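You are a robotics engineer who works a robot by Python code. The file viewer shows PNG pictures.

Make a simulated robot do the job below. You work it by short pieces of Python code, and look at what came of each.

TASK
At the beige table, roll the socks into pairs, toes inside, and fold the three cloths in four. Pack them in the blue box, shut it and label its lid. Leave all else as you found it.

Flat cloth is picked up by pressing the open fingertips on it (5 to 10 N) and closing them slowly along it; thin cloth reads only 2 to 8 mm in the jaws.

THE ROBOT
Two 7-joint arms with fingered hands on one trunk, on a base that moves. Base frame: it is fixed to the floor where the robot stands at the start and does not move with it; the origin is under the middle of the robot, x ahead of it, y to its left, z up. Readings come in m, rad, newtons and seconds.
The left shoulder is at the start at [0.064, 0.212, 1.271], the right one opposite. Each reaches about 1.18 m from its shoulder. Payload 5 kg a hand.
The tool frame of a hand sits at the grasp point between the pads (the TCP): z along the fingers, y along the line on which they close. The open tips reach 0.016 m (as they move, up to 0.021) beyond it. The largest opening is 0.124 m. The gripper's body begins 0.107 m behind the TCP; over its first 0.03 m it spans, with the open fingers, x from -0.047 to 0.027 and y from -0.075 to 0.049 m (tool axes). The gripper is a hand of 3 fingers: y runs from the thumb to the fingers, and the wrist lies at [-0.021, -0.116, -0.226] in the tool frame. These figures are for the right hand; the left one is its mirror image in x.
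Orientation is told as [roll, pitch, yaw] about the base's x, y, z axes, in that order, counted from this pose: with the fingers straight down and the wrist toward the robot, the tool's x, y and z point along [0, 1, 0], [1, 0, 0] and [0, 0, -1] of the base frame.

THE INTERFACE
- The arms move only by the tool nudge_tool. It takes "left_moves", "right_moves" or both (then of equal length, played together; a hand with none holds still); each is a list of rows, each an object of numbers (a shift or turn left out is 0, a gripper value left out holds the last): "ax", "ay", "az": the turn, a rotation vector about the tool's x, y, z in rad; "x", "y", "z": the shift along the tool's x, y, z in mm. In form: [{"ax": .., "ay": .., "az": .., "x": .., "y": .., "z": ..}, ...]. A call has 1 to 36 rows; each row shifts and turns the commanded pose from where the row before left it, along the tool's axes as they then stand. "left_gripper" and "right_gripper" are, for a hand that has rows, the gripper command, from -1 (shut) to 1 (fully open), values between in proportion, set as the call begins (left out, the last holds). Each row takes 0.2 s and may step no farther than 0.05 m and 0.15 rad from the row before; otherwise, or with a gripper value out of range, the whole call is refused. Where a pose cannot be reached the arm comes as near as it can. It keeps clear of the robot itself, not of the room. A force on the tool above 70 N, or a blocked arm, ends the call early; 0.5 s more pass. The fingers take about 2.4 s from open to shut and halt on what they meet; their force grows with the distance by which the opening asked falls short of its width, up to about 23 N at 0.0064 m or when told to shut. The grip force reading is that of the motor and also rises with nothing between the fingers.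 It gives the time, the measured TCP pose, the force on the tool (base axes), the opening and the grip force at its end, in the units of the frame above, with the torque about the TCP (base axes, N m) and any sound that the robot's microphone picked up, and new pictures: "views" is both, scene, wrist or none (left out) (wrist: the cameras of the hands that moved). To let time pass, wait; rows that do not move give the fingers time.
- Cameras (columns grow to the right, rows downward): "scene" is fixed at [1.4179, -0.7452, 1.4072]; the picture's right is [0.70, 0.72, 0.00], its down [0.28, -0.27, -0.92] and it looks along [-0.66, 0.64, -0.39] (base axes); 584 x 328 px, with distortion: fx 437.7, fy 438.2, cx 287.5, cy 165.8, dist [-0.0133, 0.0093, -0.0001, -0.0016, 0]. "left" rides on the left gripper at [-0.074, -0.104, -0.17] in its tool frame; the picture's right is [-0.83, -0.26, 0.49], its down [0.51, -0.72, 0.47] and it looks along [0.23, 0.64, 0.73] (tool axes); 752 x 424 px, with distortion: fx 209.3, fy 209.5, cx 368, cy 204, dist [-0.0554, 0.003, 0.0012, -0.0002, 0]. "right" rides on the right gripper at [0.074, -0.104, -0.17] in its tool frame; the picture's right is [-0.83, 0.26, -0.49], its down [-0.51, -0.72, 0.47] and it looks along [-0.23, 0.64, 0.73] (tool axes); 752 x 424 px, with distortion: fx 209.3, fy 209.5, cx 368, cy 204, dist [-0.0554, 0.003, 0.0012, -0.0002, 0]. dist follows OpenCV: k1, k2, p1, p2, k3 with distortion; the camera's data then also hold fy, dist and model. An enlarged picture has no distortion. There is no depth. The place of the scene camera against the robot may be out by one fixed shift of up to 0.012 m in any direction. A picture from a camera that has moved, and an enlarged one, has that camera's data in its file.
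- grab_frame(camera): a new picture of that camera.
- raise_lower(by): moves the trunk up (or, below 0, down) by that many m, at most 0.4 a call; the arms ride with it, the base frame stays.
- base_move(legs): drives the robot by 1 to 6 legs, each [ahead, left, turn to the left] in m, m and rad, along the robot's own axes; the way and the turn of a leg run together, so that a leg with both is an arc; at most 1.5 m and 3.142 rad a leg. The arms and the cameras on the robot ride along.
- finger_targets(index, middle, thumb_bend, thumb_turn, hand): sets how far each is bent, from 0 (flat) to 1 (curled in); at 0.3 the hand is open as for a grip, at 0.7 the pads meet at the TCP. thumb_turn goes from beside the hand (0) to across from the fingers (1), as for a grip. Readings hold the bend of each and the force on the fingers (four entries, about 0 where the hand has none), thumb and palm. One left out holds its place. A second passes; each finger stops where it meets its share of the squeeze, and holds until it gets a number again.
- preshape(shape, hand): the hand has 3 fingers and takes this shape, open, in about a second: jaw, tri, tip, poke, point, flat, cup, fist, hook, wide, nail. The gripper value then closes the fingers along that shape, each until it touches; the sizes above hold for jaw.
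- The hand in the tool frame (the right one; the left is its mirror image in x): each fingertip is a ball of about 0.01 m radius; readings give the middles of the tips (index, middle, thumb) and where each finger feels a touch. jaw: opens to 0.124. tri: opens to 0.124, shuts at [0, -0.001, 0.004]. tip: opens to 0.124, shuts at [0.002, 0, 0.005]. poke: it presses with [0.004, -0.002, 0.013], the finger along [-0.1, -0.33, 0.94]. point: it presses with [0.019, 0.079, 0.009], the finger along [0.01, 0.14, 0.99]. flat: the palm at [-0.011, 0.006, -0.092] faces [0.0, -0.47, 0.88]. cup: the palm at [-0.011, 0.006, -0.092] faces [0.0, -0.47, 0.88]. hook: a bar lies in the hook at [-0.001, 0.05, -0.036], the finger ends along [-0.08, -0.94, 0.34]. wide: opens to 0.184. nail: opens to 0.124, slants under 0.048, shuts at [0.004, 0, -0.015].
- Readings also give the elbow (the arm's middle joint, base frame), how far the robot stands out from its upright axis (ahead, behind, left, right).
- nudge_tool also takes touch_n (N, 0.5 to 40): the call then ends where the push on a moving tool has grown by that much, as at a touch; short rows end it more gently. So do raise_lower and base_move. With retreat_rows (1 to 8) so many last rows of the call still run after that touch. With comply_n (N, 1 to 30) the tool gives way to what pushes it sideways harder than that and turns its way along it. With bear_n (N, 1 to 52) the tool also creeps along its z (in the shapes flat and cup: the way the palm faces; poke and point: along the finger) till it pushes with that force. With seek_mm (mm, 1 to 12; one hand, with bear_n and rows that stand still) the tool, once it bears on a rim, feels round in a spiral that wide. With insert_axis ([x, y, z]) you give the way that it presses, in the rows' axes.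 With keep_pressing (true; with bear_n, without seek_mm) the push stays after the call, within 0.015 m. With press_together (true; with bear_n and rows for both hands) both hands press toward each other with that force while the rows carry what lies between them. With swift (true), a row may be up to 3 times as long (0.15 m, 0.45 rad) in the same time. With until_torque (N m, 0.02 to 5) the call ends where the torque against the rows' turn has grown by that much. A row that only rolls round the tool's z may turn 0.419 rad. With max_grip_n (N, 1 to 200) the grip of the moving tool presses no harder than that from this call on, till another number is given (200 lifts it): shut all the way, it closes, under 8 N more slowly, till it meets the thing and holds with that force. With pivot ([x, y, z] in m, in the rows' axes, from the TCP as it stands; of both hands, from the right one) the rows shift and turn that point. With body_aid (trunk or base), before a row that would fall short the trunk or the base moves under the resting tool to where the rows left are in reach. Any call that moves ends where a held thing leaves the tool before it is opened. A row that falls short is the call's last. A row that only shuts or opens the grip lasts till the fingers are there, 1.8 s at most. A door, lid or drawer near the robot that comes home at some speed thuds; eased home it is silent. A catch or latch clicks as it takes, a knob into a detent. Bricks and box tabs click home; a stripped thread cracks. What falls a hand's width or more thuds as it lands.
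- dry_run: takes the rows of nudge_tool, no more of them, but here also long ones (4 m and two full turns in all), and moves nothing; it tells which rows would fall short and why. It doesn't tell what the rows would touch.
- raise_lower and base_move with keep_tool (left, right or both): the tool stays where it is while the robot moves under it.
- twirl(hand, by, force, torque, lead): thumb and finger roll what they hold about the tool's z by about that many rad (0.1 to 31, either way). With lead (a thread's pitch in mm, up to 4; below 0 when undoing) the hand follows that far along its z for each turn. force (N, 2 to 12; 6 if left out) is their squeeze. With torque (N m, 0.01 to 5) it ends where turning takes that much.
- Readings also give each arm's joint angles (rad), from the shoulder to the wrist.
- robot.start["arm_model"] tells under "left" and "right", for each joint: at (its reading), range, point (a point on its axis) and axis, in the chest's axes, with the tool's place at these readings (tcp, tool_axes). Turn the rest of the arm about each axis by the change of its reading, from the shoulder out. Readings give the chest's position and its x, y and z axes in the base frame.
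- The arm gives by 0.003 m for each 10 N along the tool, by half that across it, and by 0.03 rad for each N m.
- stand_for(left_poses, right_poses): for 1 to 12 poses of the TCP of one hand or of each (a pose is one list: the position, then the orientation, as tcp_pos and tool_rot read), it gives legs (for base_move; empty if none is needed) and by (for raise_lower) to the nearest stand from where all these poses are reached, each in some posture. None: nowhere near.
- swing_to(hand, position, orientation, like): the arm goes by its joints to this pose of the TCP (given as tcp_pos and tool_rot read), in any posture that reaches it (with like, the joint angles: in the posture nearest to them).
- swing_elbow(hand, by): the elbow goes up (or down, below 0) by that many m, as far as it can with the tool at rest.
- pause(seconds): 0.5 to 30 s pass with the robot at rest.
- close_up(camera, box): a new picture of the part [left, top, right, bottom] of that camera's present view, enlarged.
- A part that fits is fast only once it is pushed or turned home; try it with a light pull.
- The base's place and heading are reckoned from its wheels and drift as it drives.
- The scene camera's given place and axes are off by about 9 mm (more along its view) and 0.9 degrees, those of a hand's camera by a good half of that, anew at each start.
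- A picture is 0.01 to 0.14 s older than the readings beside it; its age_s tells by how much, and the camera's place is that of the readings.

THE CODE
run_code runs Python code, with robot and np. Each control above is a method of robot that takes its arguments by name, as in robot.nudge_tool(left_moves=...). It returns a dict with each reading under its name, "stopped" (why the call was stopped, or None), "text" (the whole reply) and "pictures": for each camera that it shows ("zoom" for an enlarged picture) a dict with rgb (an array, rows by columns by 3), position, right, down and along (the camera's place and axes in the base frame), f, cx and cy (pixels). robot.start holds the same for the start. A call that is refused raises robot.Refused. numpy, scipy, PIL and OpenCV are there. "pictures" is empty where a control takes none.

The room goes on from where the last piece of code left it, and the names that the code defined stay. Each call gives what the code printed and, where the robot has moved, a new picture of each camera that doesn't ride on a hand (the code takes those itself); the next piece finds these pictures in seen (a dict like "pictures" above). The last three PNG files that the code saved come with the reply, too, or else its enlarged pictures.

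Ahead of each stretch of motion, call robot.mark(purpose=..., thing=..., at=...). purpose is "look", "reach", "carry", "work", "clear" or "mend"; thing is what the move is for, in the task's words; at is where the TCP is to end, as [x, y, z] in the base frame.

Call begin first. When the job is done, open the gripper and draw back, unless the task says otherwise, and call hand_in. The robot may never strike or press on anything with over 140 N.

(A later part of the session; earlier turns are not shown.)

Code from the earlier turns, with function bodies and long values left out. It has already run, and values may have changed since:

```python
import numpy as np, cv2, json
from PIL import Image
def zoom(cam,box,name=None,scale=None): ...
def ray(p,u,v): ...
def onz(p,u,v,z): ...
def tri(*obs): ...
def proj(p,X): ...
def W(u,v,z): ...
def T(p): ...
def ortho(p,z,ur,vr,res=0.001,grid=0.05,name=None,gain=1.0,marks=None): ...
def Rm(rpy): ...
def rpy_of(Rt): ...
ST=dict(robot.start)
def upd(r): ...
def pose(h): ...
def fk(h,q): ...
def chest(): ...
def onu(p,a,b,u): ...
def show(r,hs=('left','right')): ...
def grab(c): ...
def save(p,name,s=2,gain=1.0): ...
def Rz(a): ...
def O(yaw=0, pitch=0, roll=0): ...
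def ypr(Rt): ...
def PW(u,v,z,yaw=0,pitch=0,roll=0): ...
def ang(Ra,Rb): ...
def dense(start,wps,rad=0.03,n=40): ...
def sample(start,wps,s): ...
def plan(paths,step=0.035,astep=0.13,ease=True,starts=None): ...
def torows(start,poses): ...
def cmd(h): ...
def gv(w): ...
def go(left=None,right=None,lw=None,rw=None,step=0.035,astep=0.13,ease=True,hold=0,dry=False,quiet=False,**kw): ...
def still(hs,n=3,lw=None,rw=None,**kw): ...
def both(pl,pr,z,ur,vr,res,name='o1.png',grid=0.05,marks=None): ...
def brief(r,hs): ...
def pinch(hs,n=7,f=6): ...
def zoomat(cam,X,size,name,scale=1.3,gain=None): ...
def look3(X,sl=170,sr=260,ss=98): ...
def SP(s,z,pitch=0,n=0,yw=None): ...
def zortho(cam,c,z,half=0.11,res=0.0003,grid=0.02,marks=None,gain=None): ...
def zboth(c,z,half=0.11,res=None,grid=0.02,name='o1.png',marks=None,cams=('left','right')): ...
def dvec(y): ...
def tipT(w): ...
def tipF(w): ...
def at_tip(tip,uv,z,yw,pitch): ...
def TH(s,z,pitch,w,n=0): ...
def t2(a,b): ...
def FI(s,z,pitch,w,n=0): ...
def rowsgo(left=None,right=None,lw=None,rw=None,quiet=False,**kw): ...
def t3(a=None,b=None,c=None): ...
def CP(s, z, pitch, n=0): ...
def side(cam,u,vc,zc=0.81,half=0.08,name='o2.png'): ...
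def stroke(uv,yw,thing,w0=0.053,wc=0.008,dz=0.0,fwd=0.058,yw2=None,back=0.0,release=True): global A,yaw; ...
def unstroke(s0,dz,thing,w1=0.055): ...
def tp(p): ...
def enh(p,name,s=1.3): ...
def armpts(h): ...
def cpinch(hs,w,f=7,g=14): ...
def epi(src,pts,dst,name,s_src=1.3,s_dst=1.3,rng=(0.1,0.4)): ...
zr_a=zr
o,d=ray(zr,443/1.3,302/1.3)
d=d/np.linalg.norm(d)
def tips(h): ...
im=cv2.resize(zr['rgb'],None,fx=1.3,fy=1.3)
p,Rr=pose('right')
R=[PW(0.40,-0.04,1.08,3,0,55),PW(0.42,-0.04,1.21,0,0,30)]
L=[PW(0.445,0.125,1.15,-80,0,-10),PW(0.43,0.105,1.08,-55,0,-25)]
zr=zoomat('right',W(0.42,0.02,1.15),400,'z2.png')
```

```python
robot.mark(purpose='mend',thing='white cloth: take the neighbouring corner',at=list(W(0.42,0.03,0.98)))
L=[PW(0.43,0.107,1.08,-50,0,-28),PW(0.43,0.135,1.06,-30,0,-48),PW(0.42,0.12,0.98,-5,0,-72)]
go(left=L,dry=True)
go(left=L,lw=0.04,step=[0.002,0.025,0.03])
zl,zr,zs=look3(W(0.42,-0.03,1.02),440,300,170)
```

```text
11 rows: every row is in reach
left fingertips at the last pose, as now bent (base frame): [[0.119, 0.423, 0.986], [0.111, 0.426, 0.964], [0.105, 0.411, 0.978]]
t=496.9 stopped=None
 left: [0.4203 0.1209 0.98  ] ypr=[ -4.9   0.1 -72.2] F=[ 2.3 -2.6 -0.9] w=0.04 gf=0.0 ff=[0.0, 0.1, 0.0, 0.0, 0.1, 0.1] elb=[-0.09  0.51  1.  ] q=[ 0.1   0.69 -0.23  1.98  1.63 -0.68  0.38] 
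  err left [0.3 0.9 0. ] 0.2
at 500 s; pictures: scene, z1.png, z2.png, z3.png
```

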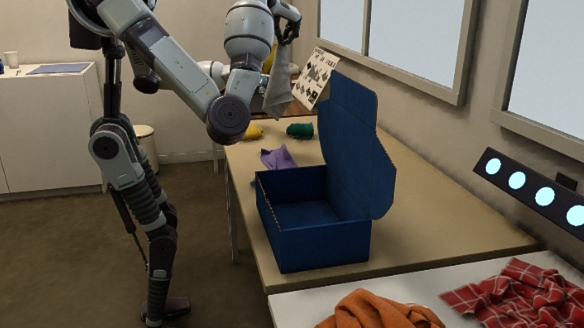

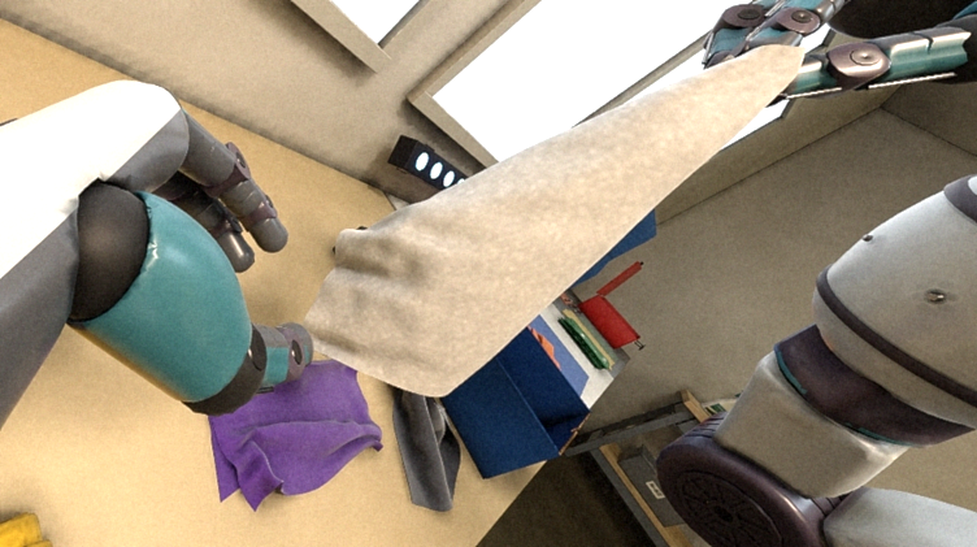

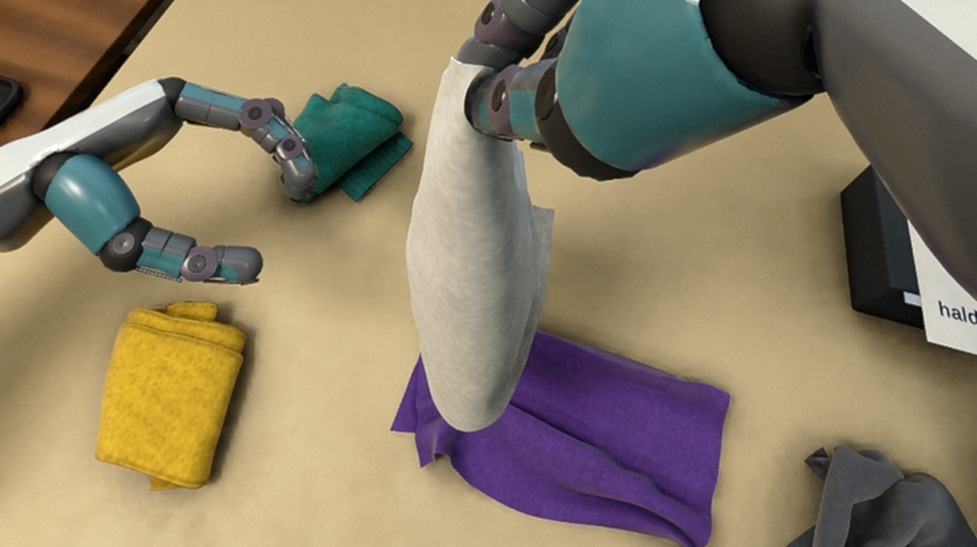

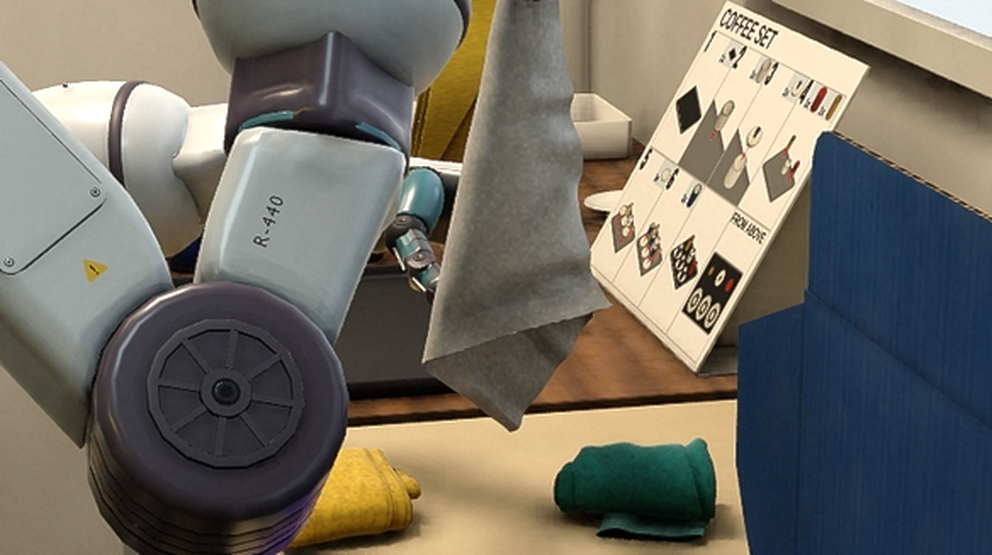

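```python
print(t3(None,(553,210),(609,307)))
R=[PW(0.42,-0.04,1.21,80,-10,0)]
go(right=R,dry=True)
go(right=R,astep=0.14)
zl=zoomat('left',W(0.43,0.02,0.97),260,'z1.png',gain=1.1); zr=zoomat('right',W(0.43,0.02,0.97),200,'z2.png'); zs=zoomat('scene',W(0.43,0.0,0.98),100,'z3.png',1.7)
```

```text
(array([ 0.4744, -0.0596,  1.0052]), [0.0129, 0.0129])
13 rows: every row is in reach
right fingertips at the last pose, as now bent (base frame): [[0.236, 0.336, 1.204], [0.258, 0.352, 1.206], [0.253, 0.337, 1.204]]
t=503.7 stopped=None
 right: [ 0.4199 -0.0398  1.2092] ypr=[79.9 -9.7  0.1] F=[ 1.2  0.8 -0.3] w=0.0 gf=16.2 ff=[0.1, 0.0, 0.0, 0.0, 0.0, 0.1] elb=[ 0.22 -0.45  1.11] q=[ 0.95  0.56 -0.46  2.1   1.46 -1.58 -0.26] 
  err right [-0.1  0.2 -0.8] 0.3
at 506 s; pictures: scene, z1.png, z2.png, z3.png
```

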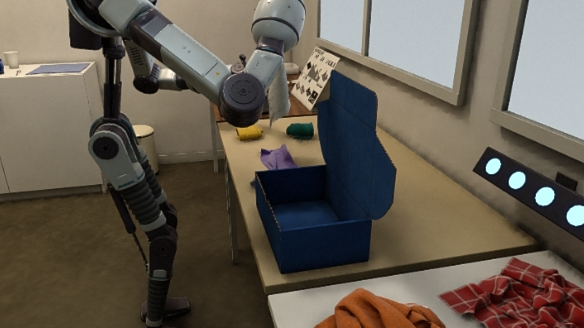

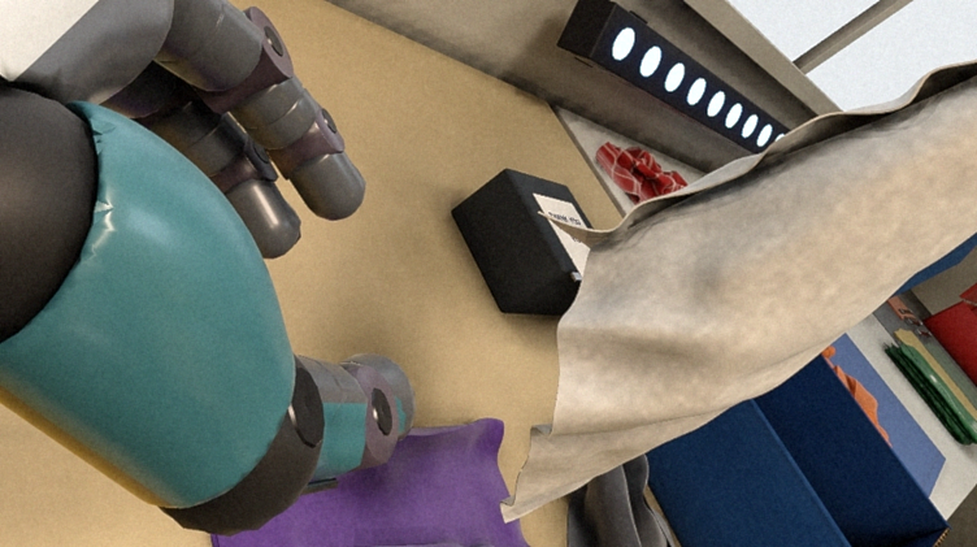

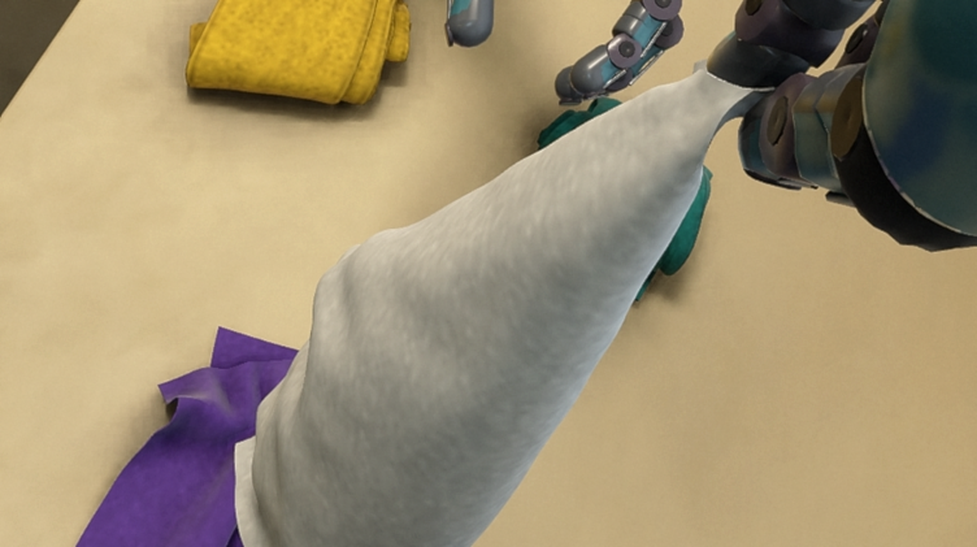

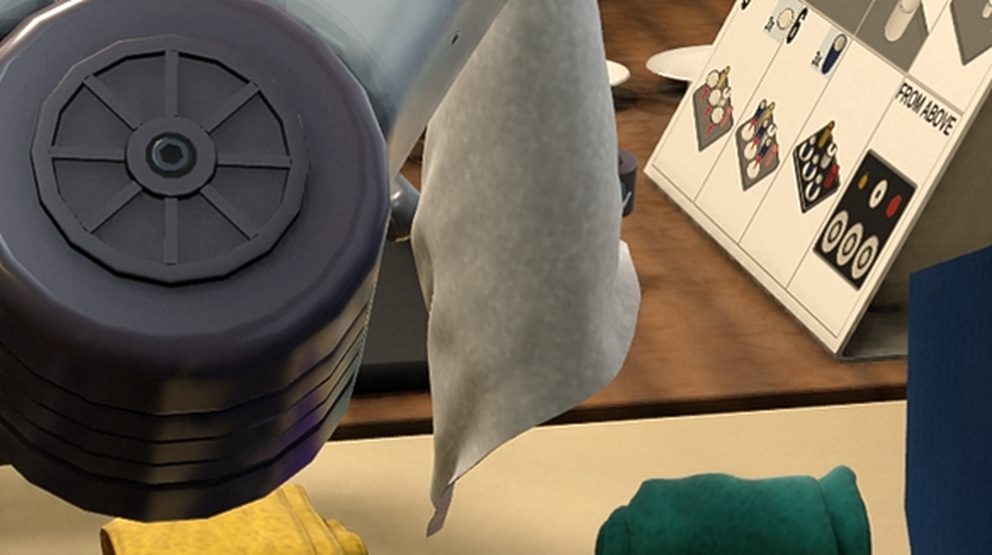

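```python
import inspect
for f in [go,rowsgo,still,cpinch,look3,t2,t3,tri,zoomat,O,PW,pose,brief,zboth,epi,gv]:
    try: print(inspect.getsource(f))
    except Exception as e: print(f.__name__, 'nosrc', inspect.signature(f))
print(pose('left'),pose('right'))
look3(W(0.43,-0.01,1.02),0.45,0.45,0.6)
```

```text
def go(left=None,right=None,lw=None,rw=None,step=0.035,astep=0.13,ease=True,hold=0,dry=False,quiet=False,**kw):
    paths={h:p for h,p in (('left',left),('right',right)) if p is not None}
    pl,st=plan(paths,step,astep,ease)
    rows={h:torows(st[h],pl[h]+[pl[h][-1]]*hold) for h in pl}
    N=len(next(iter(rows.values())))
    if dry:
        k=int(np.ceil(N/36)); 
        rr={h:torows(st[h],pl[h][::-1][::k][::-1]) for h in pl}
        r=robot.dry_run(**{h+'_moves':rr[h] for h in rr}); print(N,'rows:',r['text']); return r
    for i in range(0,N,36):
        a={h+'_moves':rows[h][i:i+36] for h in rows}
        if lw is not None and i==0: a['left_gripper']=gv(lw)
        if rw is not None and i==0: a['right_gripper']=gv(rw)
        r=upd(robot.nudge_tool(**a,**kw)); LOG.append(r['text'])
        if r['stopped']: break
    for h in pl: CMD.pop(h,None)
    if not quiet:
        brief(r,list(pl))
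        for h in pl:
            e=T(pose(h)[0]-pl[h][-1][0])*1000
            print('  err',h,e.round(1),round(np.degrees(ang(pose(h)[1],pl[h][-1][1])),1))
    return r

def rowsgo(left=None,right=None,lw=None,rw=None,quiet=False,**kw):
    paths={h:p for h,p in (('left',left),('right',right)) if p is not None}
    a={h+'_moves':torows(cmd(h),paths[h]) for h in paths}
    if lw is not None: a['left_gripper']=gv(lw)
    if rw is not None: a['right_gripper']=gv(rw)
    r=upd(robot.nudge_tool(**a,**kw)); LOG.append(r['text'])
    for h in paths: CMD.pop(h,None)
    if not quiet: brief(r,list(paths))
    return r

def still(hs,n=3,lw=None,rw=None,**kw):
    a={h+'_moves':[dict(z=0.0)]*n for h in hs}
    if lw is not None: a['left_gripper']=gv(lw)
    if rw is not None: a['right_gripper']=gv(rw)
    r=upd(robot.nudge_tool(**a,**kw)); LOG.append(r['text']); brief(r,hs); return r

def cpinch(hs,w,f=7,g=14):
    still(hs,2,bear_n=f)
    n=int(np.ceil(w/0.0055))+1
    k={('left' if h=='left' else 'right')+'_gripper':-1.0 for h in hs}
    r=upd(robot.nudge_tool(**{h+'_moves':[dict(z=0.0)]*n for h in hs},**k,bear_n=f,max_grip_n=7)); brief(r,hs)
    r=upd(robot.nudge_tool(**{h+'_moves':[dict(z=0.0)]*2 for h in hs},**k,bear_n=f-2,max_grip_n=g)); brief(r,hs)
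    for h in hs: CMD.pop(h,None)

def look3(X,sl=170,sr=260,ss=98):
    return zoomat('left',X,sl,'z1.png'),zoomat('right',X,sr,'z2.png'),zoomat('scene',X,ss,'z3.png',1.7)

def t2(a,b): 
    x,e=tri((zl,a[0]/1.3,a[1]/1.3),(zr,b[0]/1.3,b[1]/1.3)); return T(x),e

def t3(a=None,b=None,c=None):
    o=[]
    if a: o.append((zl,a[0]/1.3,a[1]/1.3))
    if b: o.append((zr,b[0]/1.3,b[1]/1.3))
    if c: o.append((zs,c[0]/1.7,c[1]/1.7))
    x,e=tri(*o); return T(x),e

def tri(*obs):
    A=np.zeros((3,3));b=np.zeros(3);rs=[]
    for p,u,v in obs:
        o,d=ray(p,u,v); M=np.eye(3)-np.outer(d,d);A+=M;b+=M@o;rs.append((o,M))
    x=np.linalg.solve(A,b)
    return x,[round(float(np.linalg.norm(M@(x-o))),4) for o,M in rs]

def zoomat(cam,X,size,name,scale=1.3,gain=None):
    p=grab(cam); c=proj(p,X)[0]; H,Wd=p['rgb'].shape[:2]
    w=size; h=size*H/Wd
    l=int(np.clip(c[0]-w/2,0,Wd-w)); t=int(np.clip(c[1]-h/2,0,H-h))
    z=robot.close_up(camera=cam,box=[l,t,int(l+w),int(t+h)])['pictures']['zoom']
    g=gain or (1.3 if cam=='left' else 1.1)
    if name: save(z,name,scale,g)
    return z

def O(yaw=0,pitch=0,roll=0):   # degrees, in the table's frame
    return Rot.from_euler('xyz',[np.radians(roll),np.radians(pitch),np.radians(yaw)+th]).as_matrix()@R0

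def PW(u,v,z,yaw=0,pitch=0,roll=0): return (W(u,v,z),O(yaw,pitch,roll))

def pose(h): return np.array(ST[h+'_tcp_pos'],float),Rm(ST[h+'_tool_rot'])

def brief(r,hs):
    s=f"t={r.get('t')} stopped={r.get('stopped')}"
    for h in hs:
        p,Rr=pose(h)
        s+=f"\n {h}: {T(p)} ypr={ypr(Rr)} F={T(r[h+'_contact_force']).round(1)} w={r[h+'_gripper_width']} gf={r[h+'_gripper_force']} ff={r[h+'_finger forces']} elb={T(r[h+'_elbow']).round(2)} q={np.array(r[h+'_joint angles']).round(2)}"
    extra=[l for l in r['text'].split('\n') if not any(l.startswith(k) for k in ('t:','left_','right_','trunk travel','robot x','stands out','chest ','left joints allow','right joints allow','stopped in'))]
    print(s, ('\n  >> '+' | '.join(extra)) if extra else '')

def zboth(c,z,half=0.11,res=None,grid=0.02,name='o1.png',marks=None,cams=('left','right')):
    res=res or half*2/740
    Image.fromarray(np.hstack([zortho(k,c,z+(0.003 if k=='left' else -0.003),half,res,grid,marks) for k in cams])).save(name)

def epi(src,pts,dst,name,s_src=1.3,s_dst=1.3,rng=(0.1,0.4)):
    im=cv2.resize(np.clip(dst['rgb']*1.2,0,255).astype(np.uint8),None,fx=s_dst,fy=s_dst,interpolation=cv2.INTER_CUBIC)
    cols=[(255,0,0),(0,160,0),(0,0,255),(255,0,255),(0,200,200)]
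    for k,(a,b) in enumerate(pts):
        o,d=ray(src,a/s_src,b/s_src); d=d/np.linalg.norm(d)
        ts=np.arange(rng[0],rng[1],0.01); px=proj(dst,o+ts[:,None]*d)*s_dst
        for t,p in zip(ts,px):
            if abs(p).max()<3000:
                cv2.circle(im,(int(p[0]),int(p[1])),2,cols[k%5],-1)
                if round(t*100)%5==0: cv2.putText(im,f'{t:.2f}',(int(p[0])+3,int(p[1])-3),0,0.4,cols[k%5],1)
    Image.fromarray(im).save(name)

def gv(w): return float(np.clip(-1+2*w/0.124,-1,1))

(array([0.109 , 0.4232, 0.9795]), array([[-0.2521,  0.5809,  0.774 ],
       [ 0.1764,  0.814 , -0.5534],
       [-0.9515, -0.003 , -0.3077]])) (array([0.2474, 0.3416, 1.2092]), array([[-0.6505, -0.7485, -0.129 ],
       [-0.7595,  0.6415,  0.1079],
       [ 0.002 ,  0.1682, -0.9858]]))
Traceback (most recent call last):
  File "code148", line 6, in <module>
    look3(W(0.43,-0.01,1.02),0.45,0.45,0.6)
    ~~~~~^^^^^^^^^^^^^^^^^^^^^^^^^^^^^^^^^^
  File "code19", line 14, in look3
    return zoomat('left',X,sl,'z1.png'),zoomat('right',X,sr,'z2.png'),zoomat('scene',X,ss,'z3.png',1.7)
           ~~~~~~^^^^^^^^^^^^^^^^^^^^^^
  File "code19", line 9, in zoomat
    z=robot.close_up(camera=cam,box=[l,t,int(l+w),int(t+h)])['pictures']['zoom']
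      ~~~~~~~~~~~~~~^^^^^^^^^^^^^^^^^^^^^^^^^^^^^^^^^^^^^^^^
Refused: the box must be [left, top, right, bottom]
at 506 s; pictures: none, as the robot has not moved
```

```python
zl,zr,zs=look3(W(0.43,-0.01,1.02),600,600,200)
```

```text
at 506 s; pictures: z1.png, z2.png, z3.png
```

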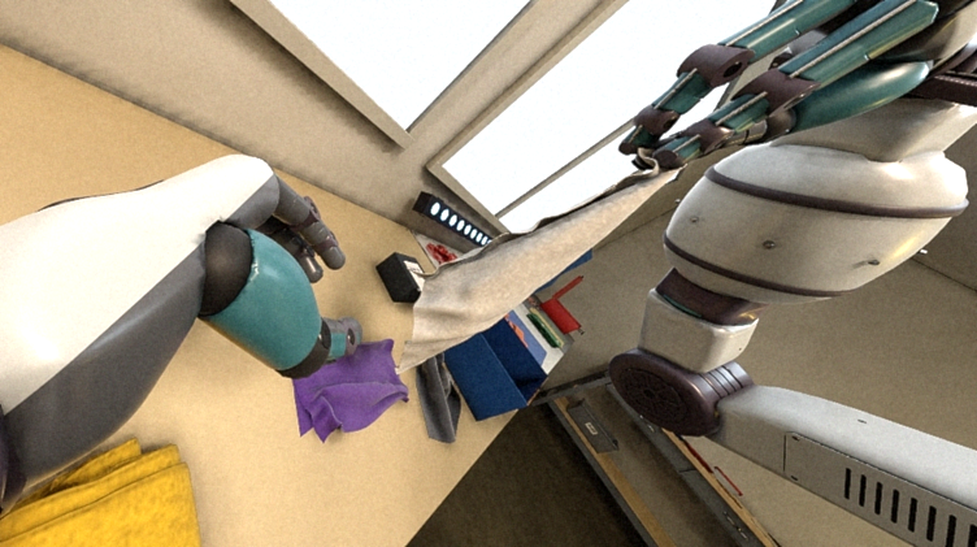

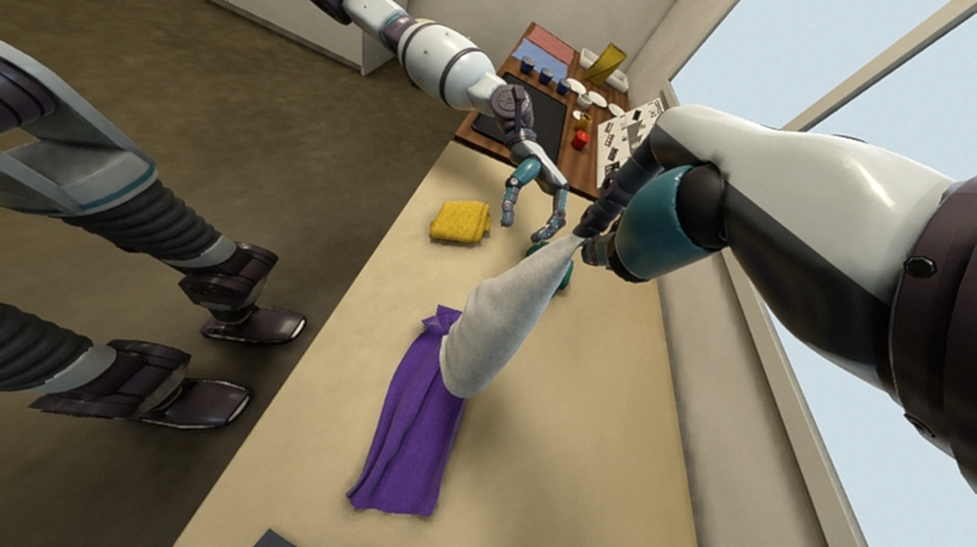

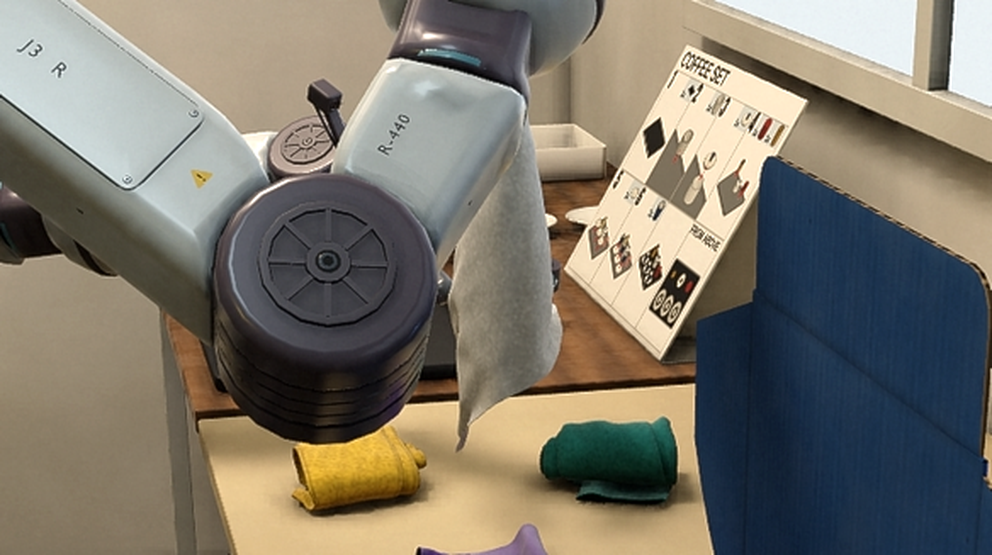

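```python
zl=zoomat('left',W(0.43,-0.01,0.97),150,'z1.png'); zlA=zl
zr=zoomat('right',W(0.43,-0.01,1.0),220,'z2.png')
print(T(zl['position']),T(zr['position']))
for X in [(0.44,0.0,0.98),(0.45,0.02,0.98),(0.42,0,0.98),(0.42,-0.04,0.87)]:
    print(X,proj(zl,W(*X))*1.3,proj(zr,W(*X))*1.3)
```

```text
[0.3283 0.2687 1.1014] [ 0.3254 -0.1551  1.3613]
(0.44, 0.0, 0.98) [[474.4641 204.3964]] [[519.6608 258.7033]]
(0.45, 0.02, 0.98) [[405.7176 156.4464]] [[548.5915 221.0681]]
(0.42, 0, 0.98) [[516.8206 281.9871]] [[476.769  247.9418]]
(0.42, -0.04, 0.87) [[287.0487 497.4798]] [[380.5555 407.4309]]
at 506 s; pictures: z1.png, z2.png
```

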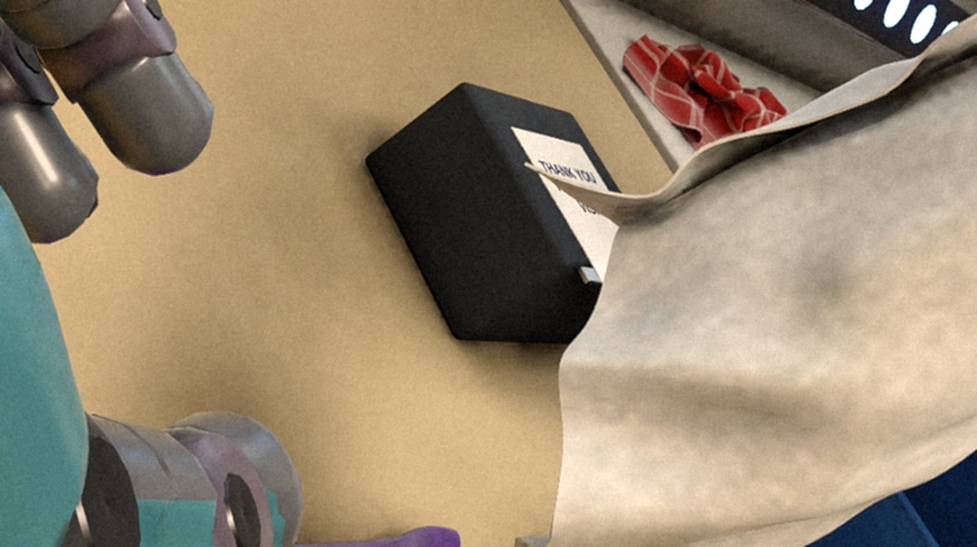

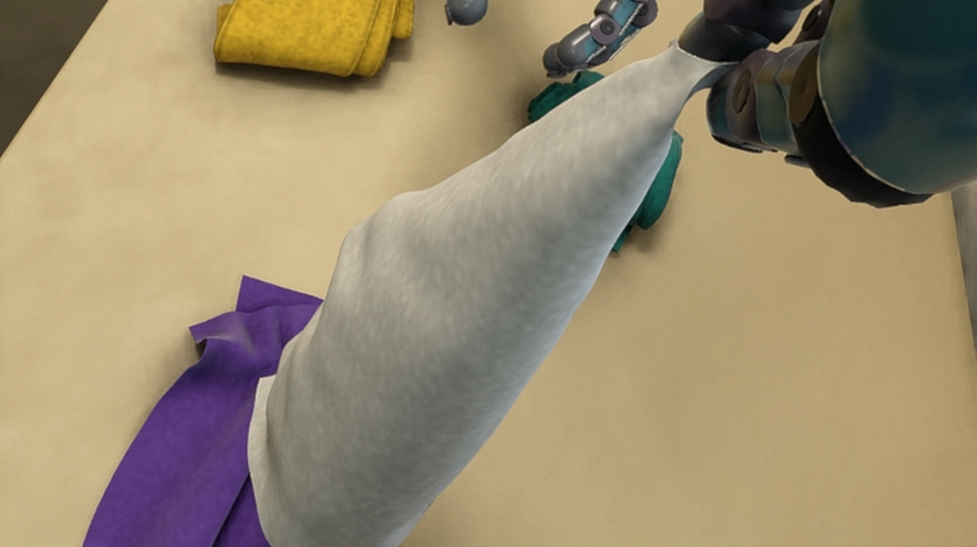

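```python
o,d=ray(zlA,525/1.3,165/1.3); d=d/np.linalg.norm(d)
G=pose('right')[0]
for t in np.arange(0.24,0.40,0.01):
    X=o+t*d; print(round(t,2),T(X),round(np.linalg.norm(X-G),3),(proj(zr,X)*1.3).round())
print(tips('left'))
```

```text
0.24 [0.4152 0.0606 1.0193] 0.215 [[527.  85.]]
0.25 [0.4188 0.0519 1.0159] 0.214 [[528. 107.]]
0.26 [0.4224 0.0433 1.0124] 0.214 [[529. 130.]]
0.27 [0.4261 0.0346 1.009 ] 0.214 [[530. 153.]]
0.28 [0.4297 0.0259 1.0056] 0.214 [[531. 176.]]
0.29 [0.4333 0.0173 1.0022] 0.215 [[532. 199.]]
0.3 [0.4369 0.0086 0.9988] 0.217 [[533. 223.]]
0.31 [ 0.4405 -0.0001  0.9953] 0.218 [[534. 247.]]
0.32 [ 0.4442 -0.0088  0.9919] 0.221 [[535. 272.]]
0.33 [ 0.4478 -0.0174  0.9885] 0.224 [[536. 297.]]
0.34 [ 0.4514 -0.0261  0.9851] 0.227 [[537. 322.]]
0.35 [ 0.455  -0.0348  0.9817] 0.23 [[538. 348.]]
0.36 [ 0.4586 -0.0434  0.9782] 0.234 [[539. 374.]]
0.37 [ 0.4623 -0.0521  0.9748] 0.239 [[540. 400.]]
0.38 [ 0.4659 -0.0608  0.9714] 0.243 [[541. 427.]]
0.39 [ 0.4695 -0.0695  0.968 ] 0.248 [[542. 454.]]
0.4 [ 0.4731 -0.0781  0.9646] 0.253 [[543. 482.]]
[[0.4498 0.1113 0.9871]
 [0.449  0.1185 0.9636]
 [0.3878 0.1208 0.9785]]
at 506 s; pictures: none, as the robot has not moved
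```

```python
robot.mark(purpose='reach',thing='white cloth',at=list(W(0.44,0.075,0.995)))
r=go(left=[PW(0.44,0.075,0.995,-5,0,-72)],lw=0.04)
zl=zoomat('left',W(0.44,0.0,0.99),170,'z1.png'); zlB=zl
epi(zlA,[(525,165)],zlB,'z2.png',rng=(0.24,0.4))
```

```text
t=506.9 stopped=None
 left: [0.4405 0.074  0.995 ] ypr=[ -5.1   0.1 -71.7] F=[ 2.1 -2.6 -1. ] w=0.04 gf=0.1 ff=[0.0, 0.0, 0.1, 0.0, 0.0, 0.0] elb=[-0.05  0.5   0.99] q=[ 0.2   0.65 -0.32  1.99  1.48 -0.66  0.53] 
  err left [ 0.5 -1.   0. ] 0.4
at 508 s; pictures: scene, z1.png, z2.png
```

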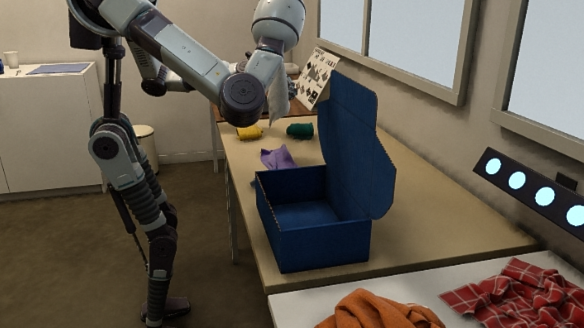

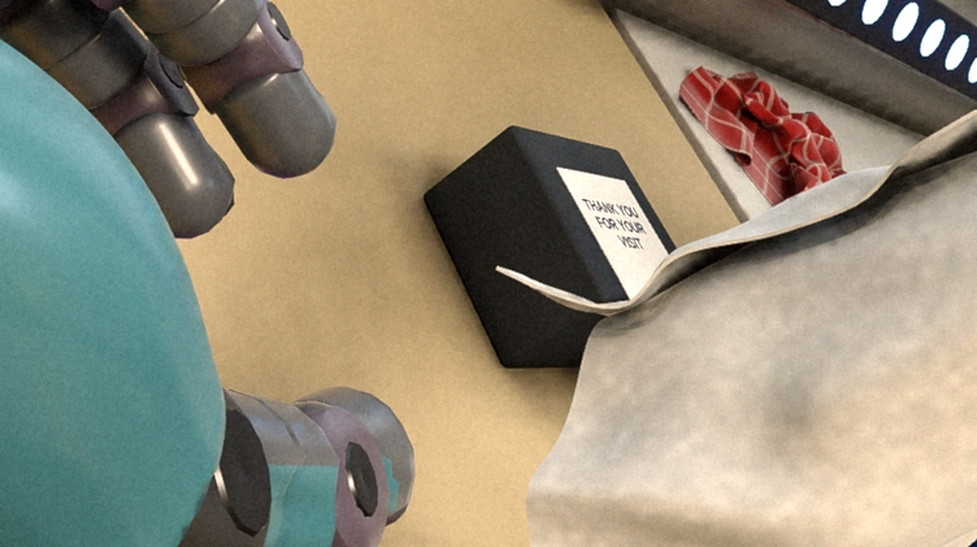

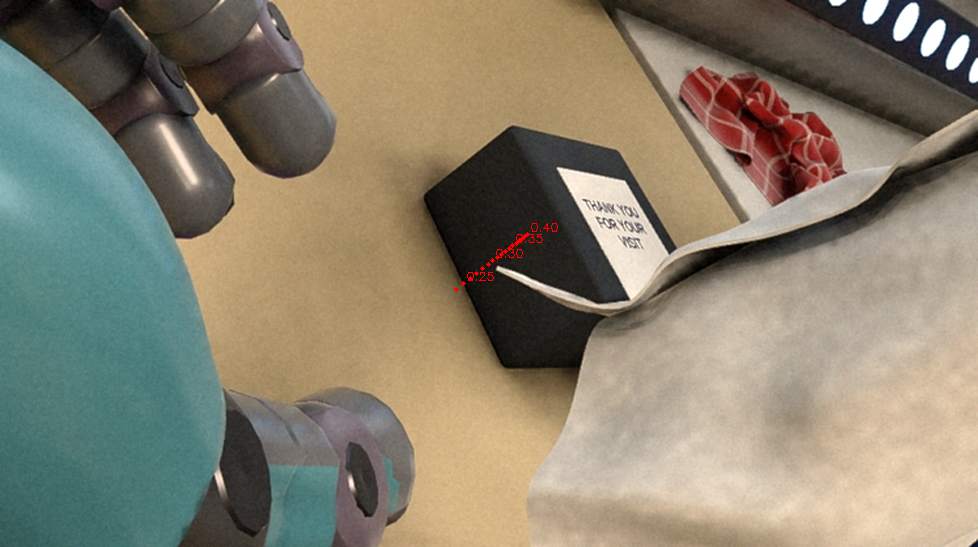

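```python
for a,b in [((525,165),(497,268)),((645,200),(607,308)),((700,152),(672,256)),((920,58),(888,168)),((562,360),(530,490))]:
    x,e=tri((zlA,a[0]/1.3,a[1]/1.3),(zlB,b[0]/1.3,b[1]/1.3)); print(T(x),e,round(np.linalg.norm(x-G),3))
zl,zr,zs=look3(W(0.44,0.0,0.99),260,300,98)
```

```text
[0.4352 0.0105 0.9997] [0.0008, 0.0008] 0.216
[0.4154 0.0101 1.0176] [0.0003, 0.0003] 0.198
[ 0.4228 -0.0077  1.0274] [0.0007, 0.0007] 0.185
[ 0.4143 -0.0079  1.072 ] [0.0007, 0.0007] 0.141
[0.393  0.0232 0.9918] [0.0018, 0.0018] 0.228
at 508 s; pictures: z1.png, z2.png, z3.png
```

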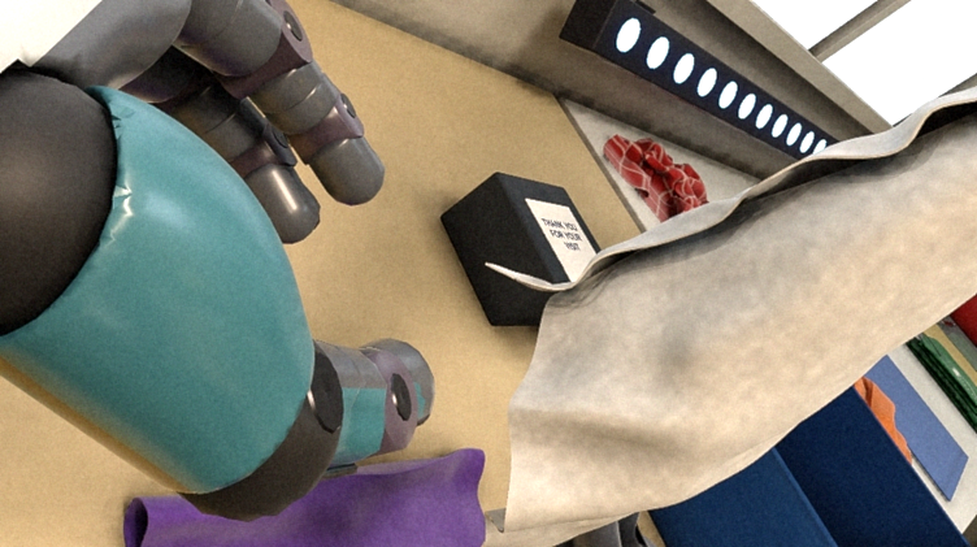

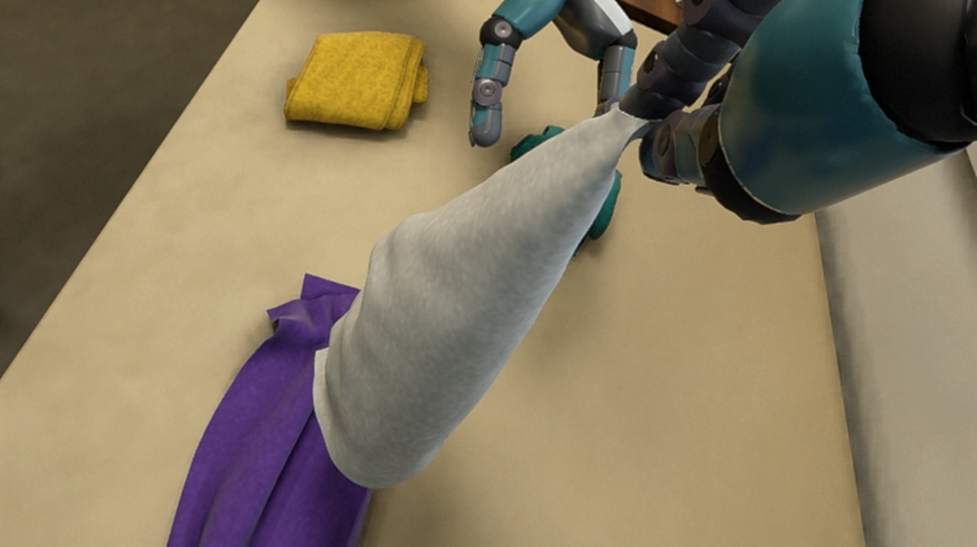

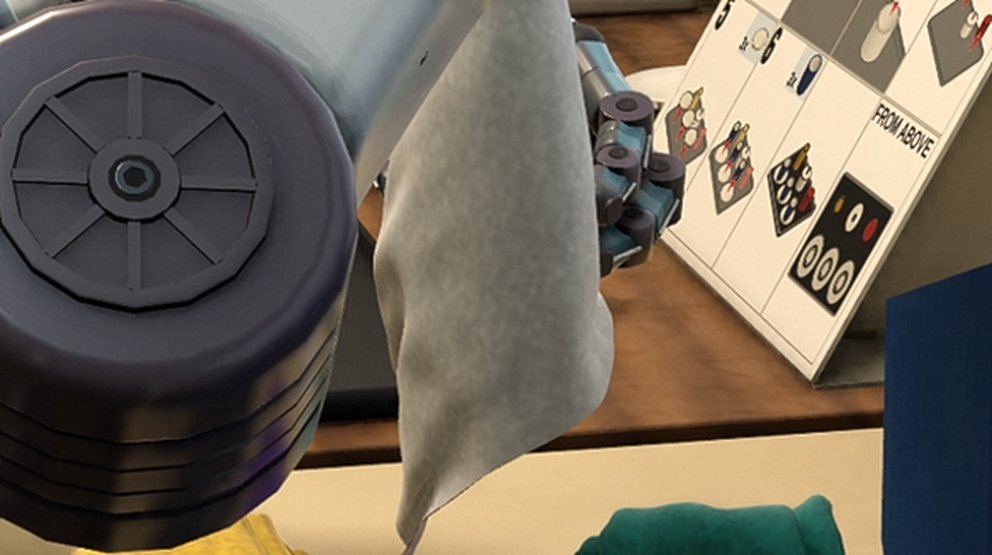

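```python
epi(zlA,[(570,195),(615,232),(602,290),(562,362),(590,190)],zlB,'z1.png',rng=(0.22,0.36))
zc=zoomat('left',W(0.425,0.01,1.005),70,'z2.png')
```

```text
at 508 s; pictures: z1.png, z2.png
```

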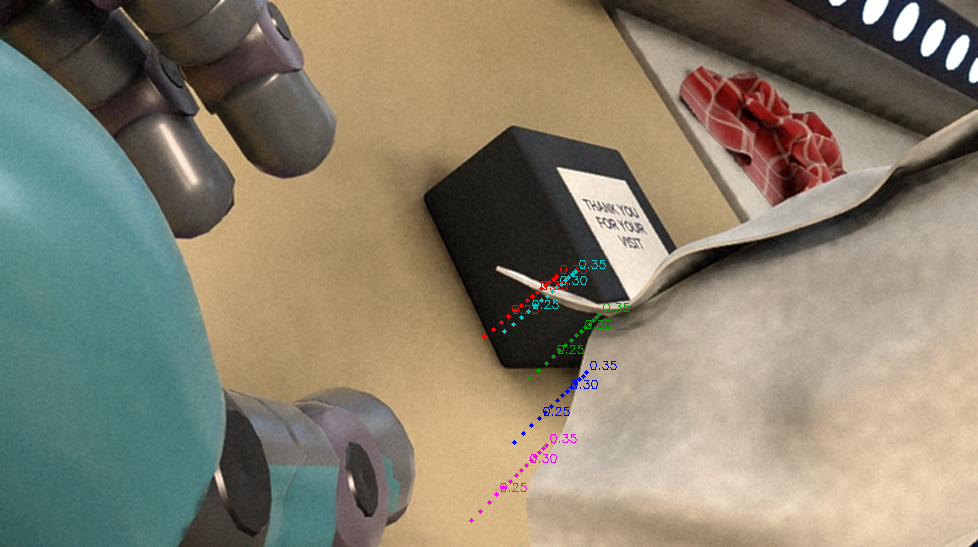

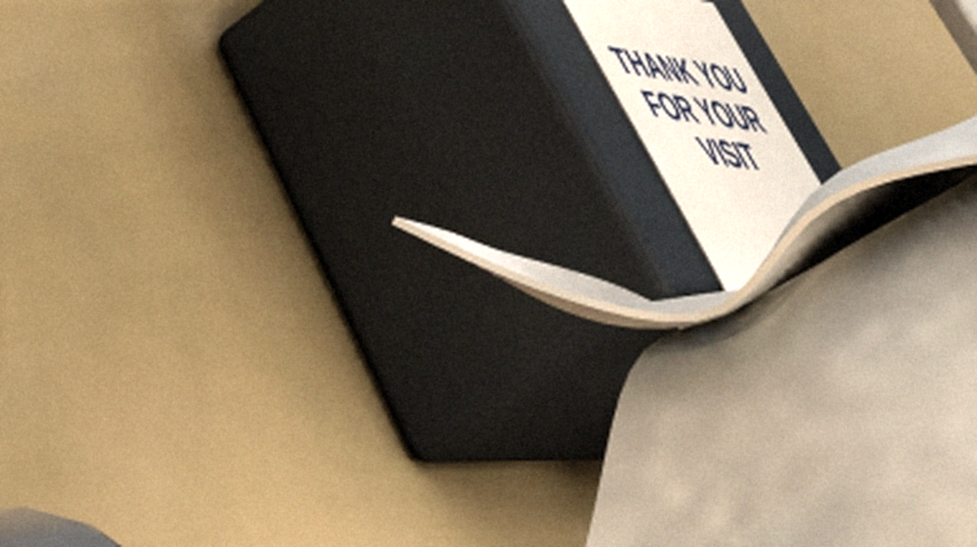

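```python
Rc=O(-5,-35,-76)
C=W(0.4265,0.0,1.0075)
tcp=C-Rc@np.array([0.004,0,0.004])
pre=tcp-Rc[:,2]*0.028
print(T(tcp),T(pre),T(Rc[:,1]),T(Rc[:,2]))
go(left=[(pre,Rc),(tcp,Rc)],dry=True)
robot.mark(purpose='reach',thing='white cloth',at=list(tcp))
r=go(left=[(pre,Rc)],lw=0.032)
zl=zoomat('left',C,130,'z1.png'); zlC=zl
print(proj(zl,W(0.4352,0.0105,0.9997))*1.3,proj(zl,C)*1.3)
```

```text
[0.424  0.0031 1.0115] [0.4225 0.0305 1.017 ] [ 0.816  -0.0714  0.5736] [ 0.0537 -0.9787 -0.1982]
7 rows: every row is in reach
left fingertips at the last pose, as now bent (base frame): [[0.229, 0.38, 1.035], [0.232, 0.393, 1.016], [0.2, 0.345, 0.994]]
t=510.0 stopped=None
 left: [0.4222 0.0314 1.0166] ypr=[ -4.3 -35.1 -75.9] F=[ 1.9 -1.9 -1.4] w=0.0314 gf=0.1 ff=[0.0, 0.0, 0.0, 0.1, 0.0, 0.0] elb=[-0.1   0.36  0.91] q=[ 0.08  0.32 -0.15  1.93  1.92 -0.72 -0.51] 
  err left [-0.3  0.9 -0.4] 0.7
[[385.8473 283.0426]] [[488.49   270.6424]]
at 510 s; pictures: scene, z1.png
```

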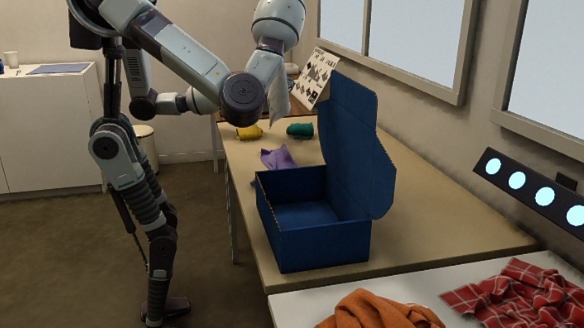

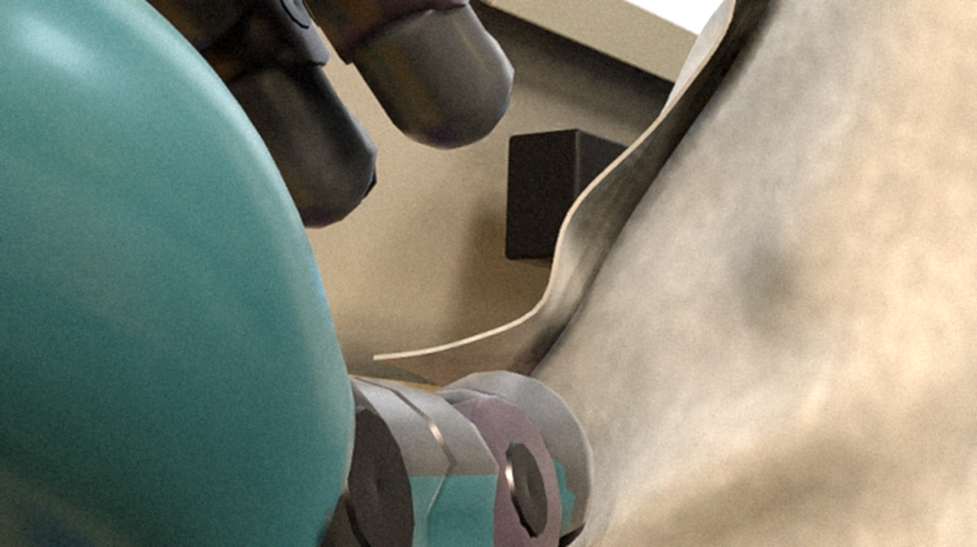

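```python
for obs in [[(zlA,525,165),(zlC,375,357)],[(zlB,497,268),(zlC,375,357)],[(zlA,525,165),(zlB,497,268),(zlC,375,357)]]:
    x,e=tri(*[(p,a/1.3,b/1.3) for p,a,b in obs]); print(T(x),e)
epi(zlB,[(497,268),(560,292),(607,308),(640,296),(672,256),(740,238),(888,168)],zlC,'z1.png',rng=(0.19,0.3))
print(tips('left'),T(zlC['position']))
```

```text
[ 0.4459 -0.0098  0.9872] [0.0041, 0.0041]
[ 0.4439 -0.0082  0.9863] [0.0031, 0.0031]
[ 0.4437 -0.008   0.9884] [0.0036, 0.0019, 0.0047]
[[0.4391 0.0225 1.037 ]
 [0.4516 0.0281 1.019 ]
 [0.4002 0.0289 1.0014]] [0.2839 0.1905 1.0487]
at 510 s; pictures: z1.png
```

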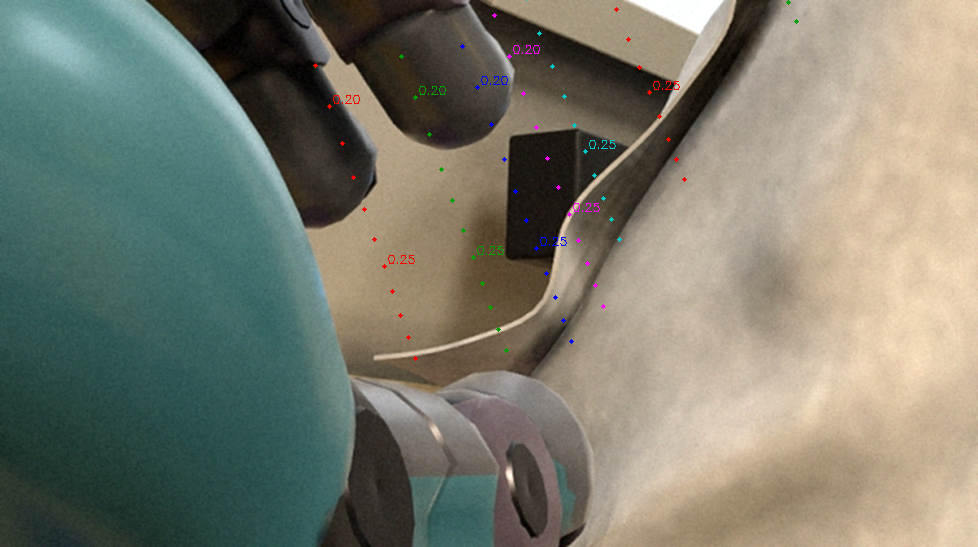

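```python
C=W(0.4345,-0.017,0.996)
tcp=C-Rc@np.array([0.004,0,0.004])
pre=tcp-Rc[:,2]*0.024
r=go(left=[(pre,Rc)])
zl=zoomat('left',C,130,'z1.png'); zlD=zl
epi(zlC,[(375,357),(540,310),(565,225)],zlD,'z2.png',rng=(0.22,0.3))
```

```text
t=511.0 stopped=None
 left: [0.4303 0.0095 1.0054] ypr=[ -5.4 -35.  -76.2] F=[ 2.1 -1.9 -1. ] w=0.0314 gf=0.0 ff=[0.0, 0.1, 0.0, 0.0, 0.1, 0.0] elb=[-0.09  0.35  0.91] q=[ 0.11  0.29 -0.18  1.88  1.91 -0.73 -0.53] 
  err left [-0.4 -0.1  0.7] 0.6
at 512 s; pictures: scene, z1.png, z2.png
```

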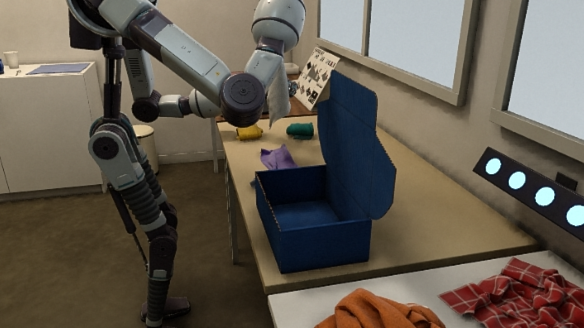

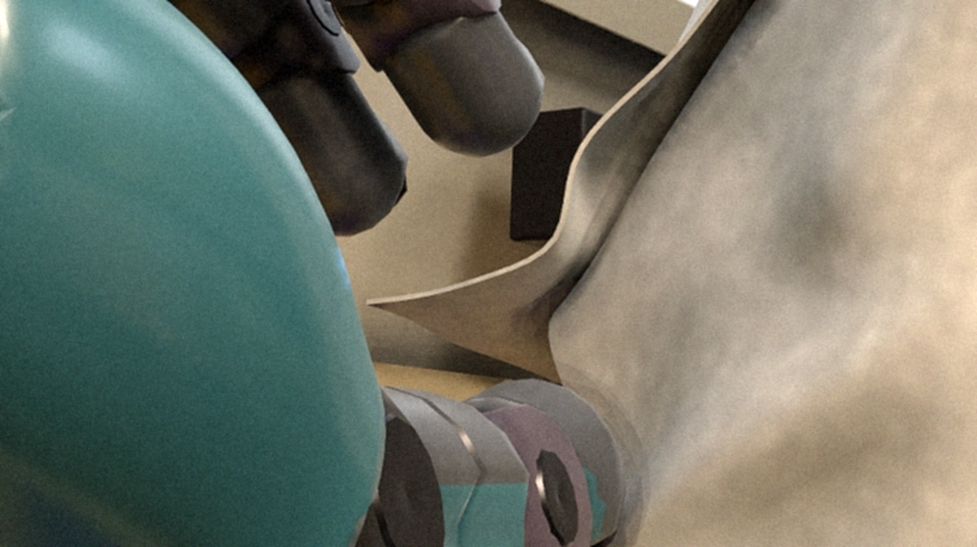

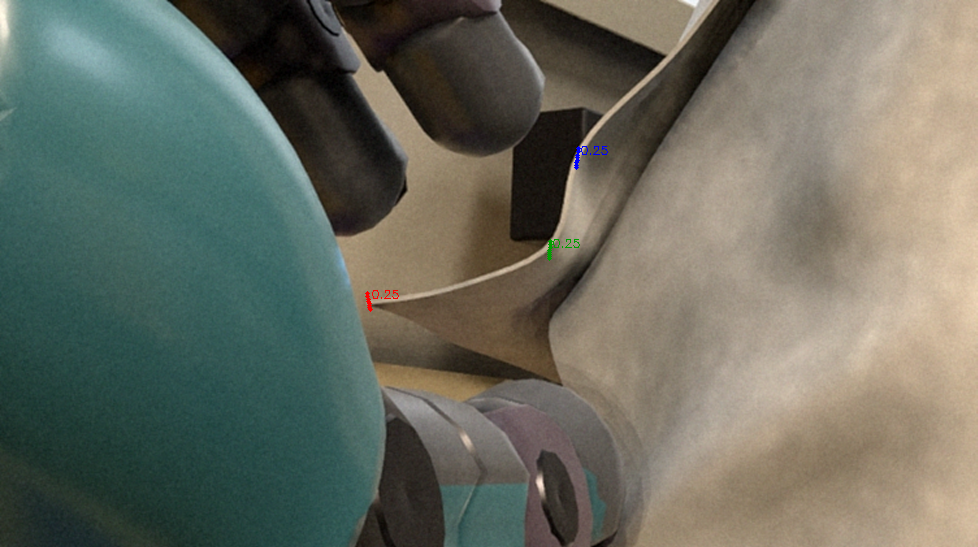

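```python
z1=zoomat('left',W(0.42,-0.03,1.12),240,'z1.png')
z2=zoomat('left',W(0.42,-0.04,1.19),110,'z2.png')
z3=zoomat('right',W(0.42,-0.04,1.20),110,'z3.png',gain=1.5)
print(tips('right'))
```

```text
[[ 0.4101 -0.0318  1.2049]
 [ 0.4346 -0.0413  1.2052]
 [ 0.4191 -0.0448  1.2057]]
at 513 s; pictures: z1.png, z2.png, z3.png
```

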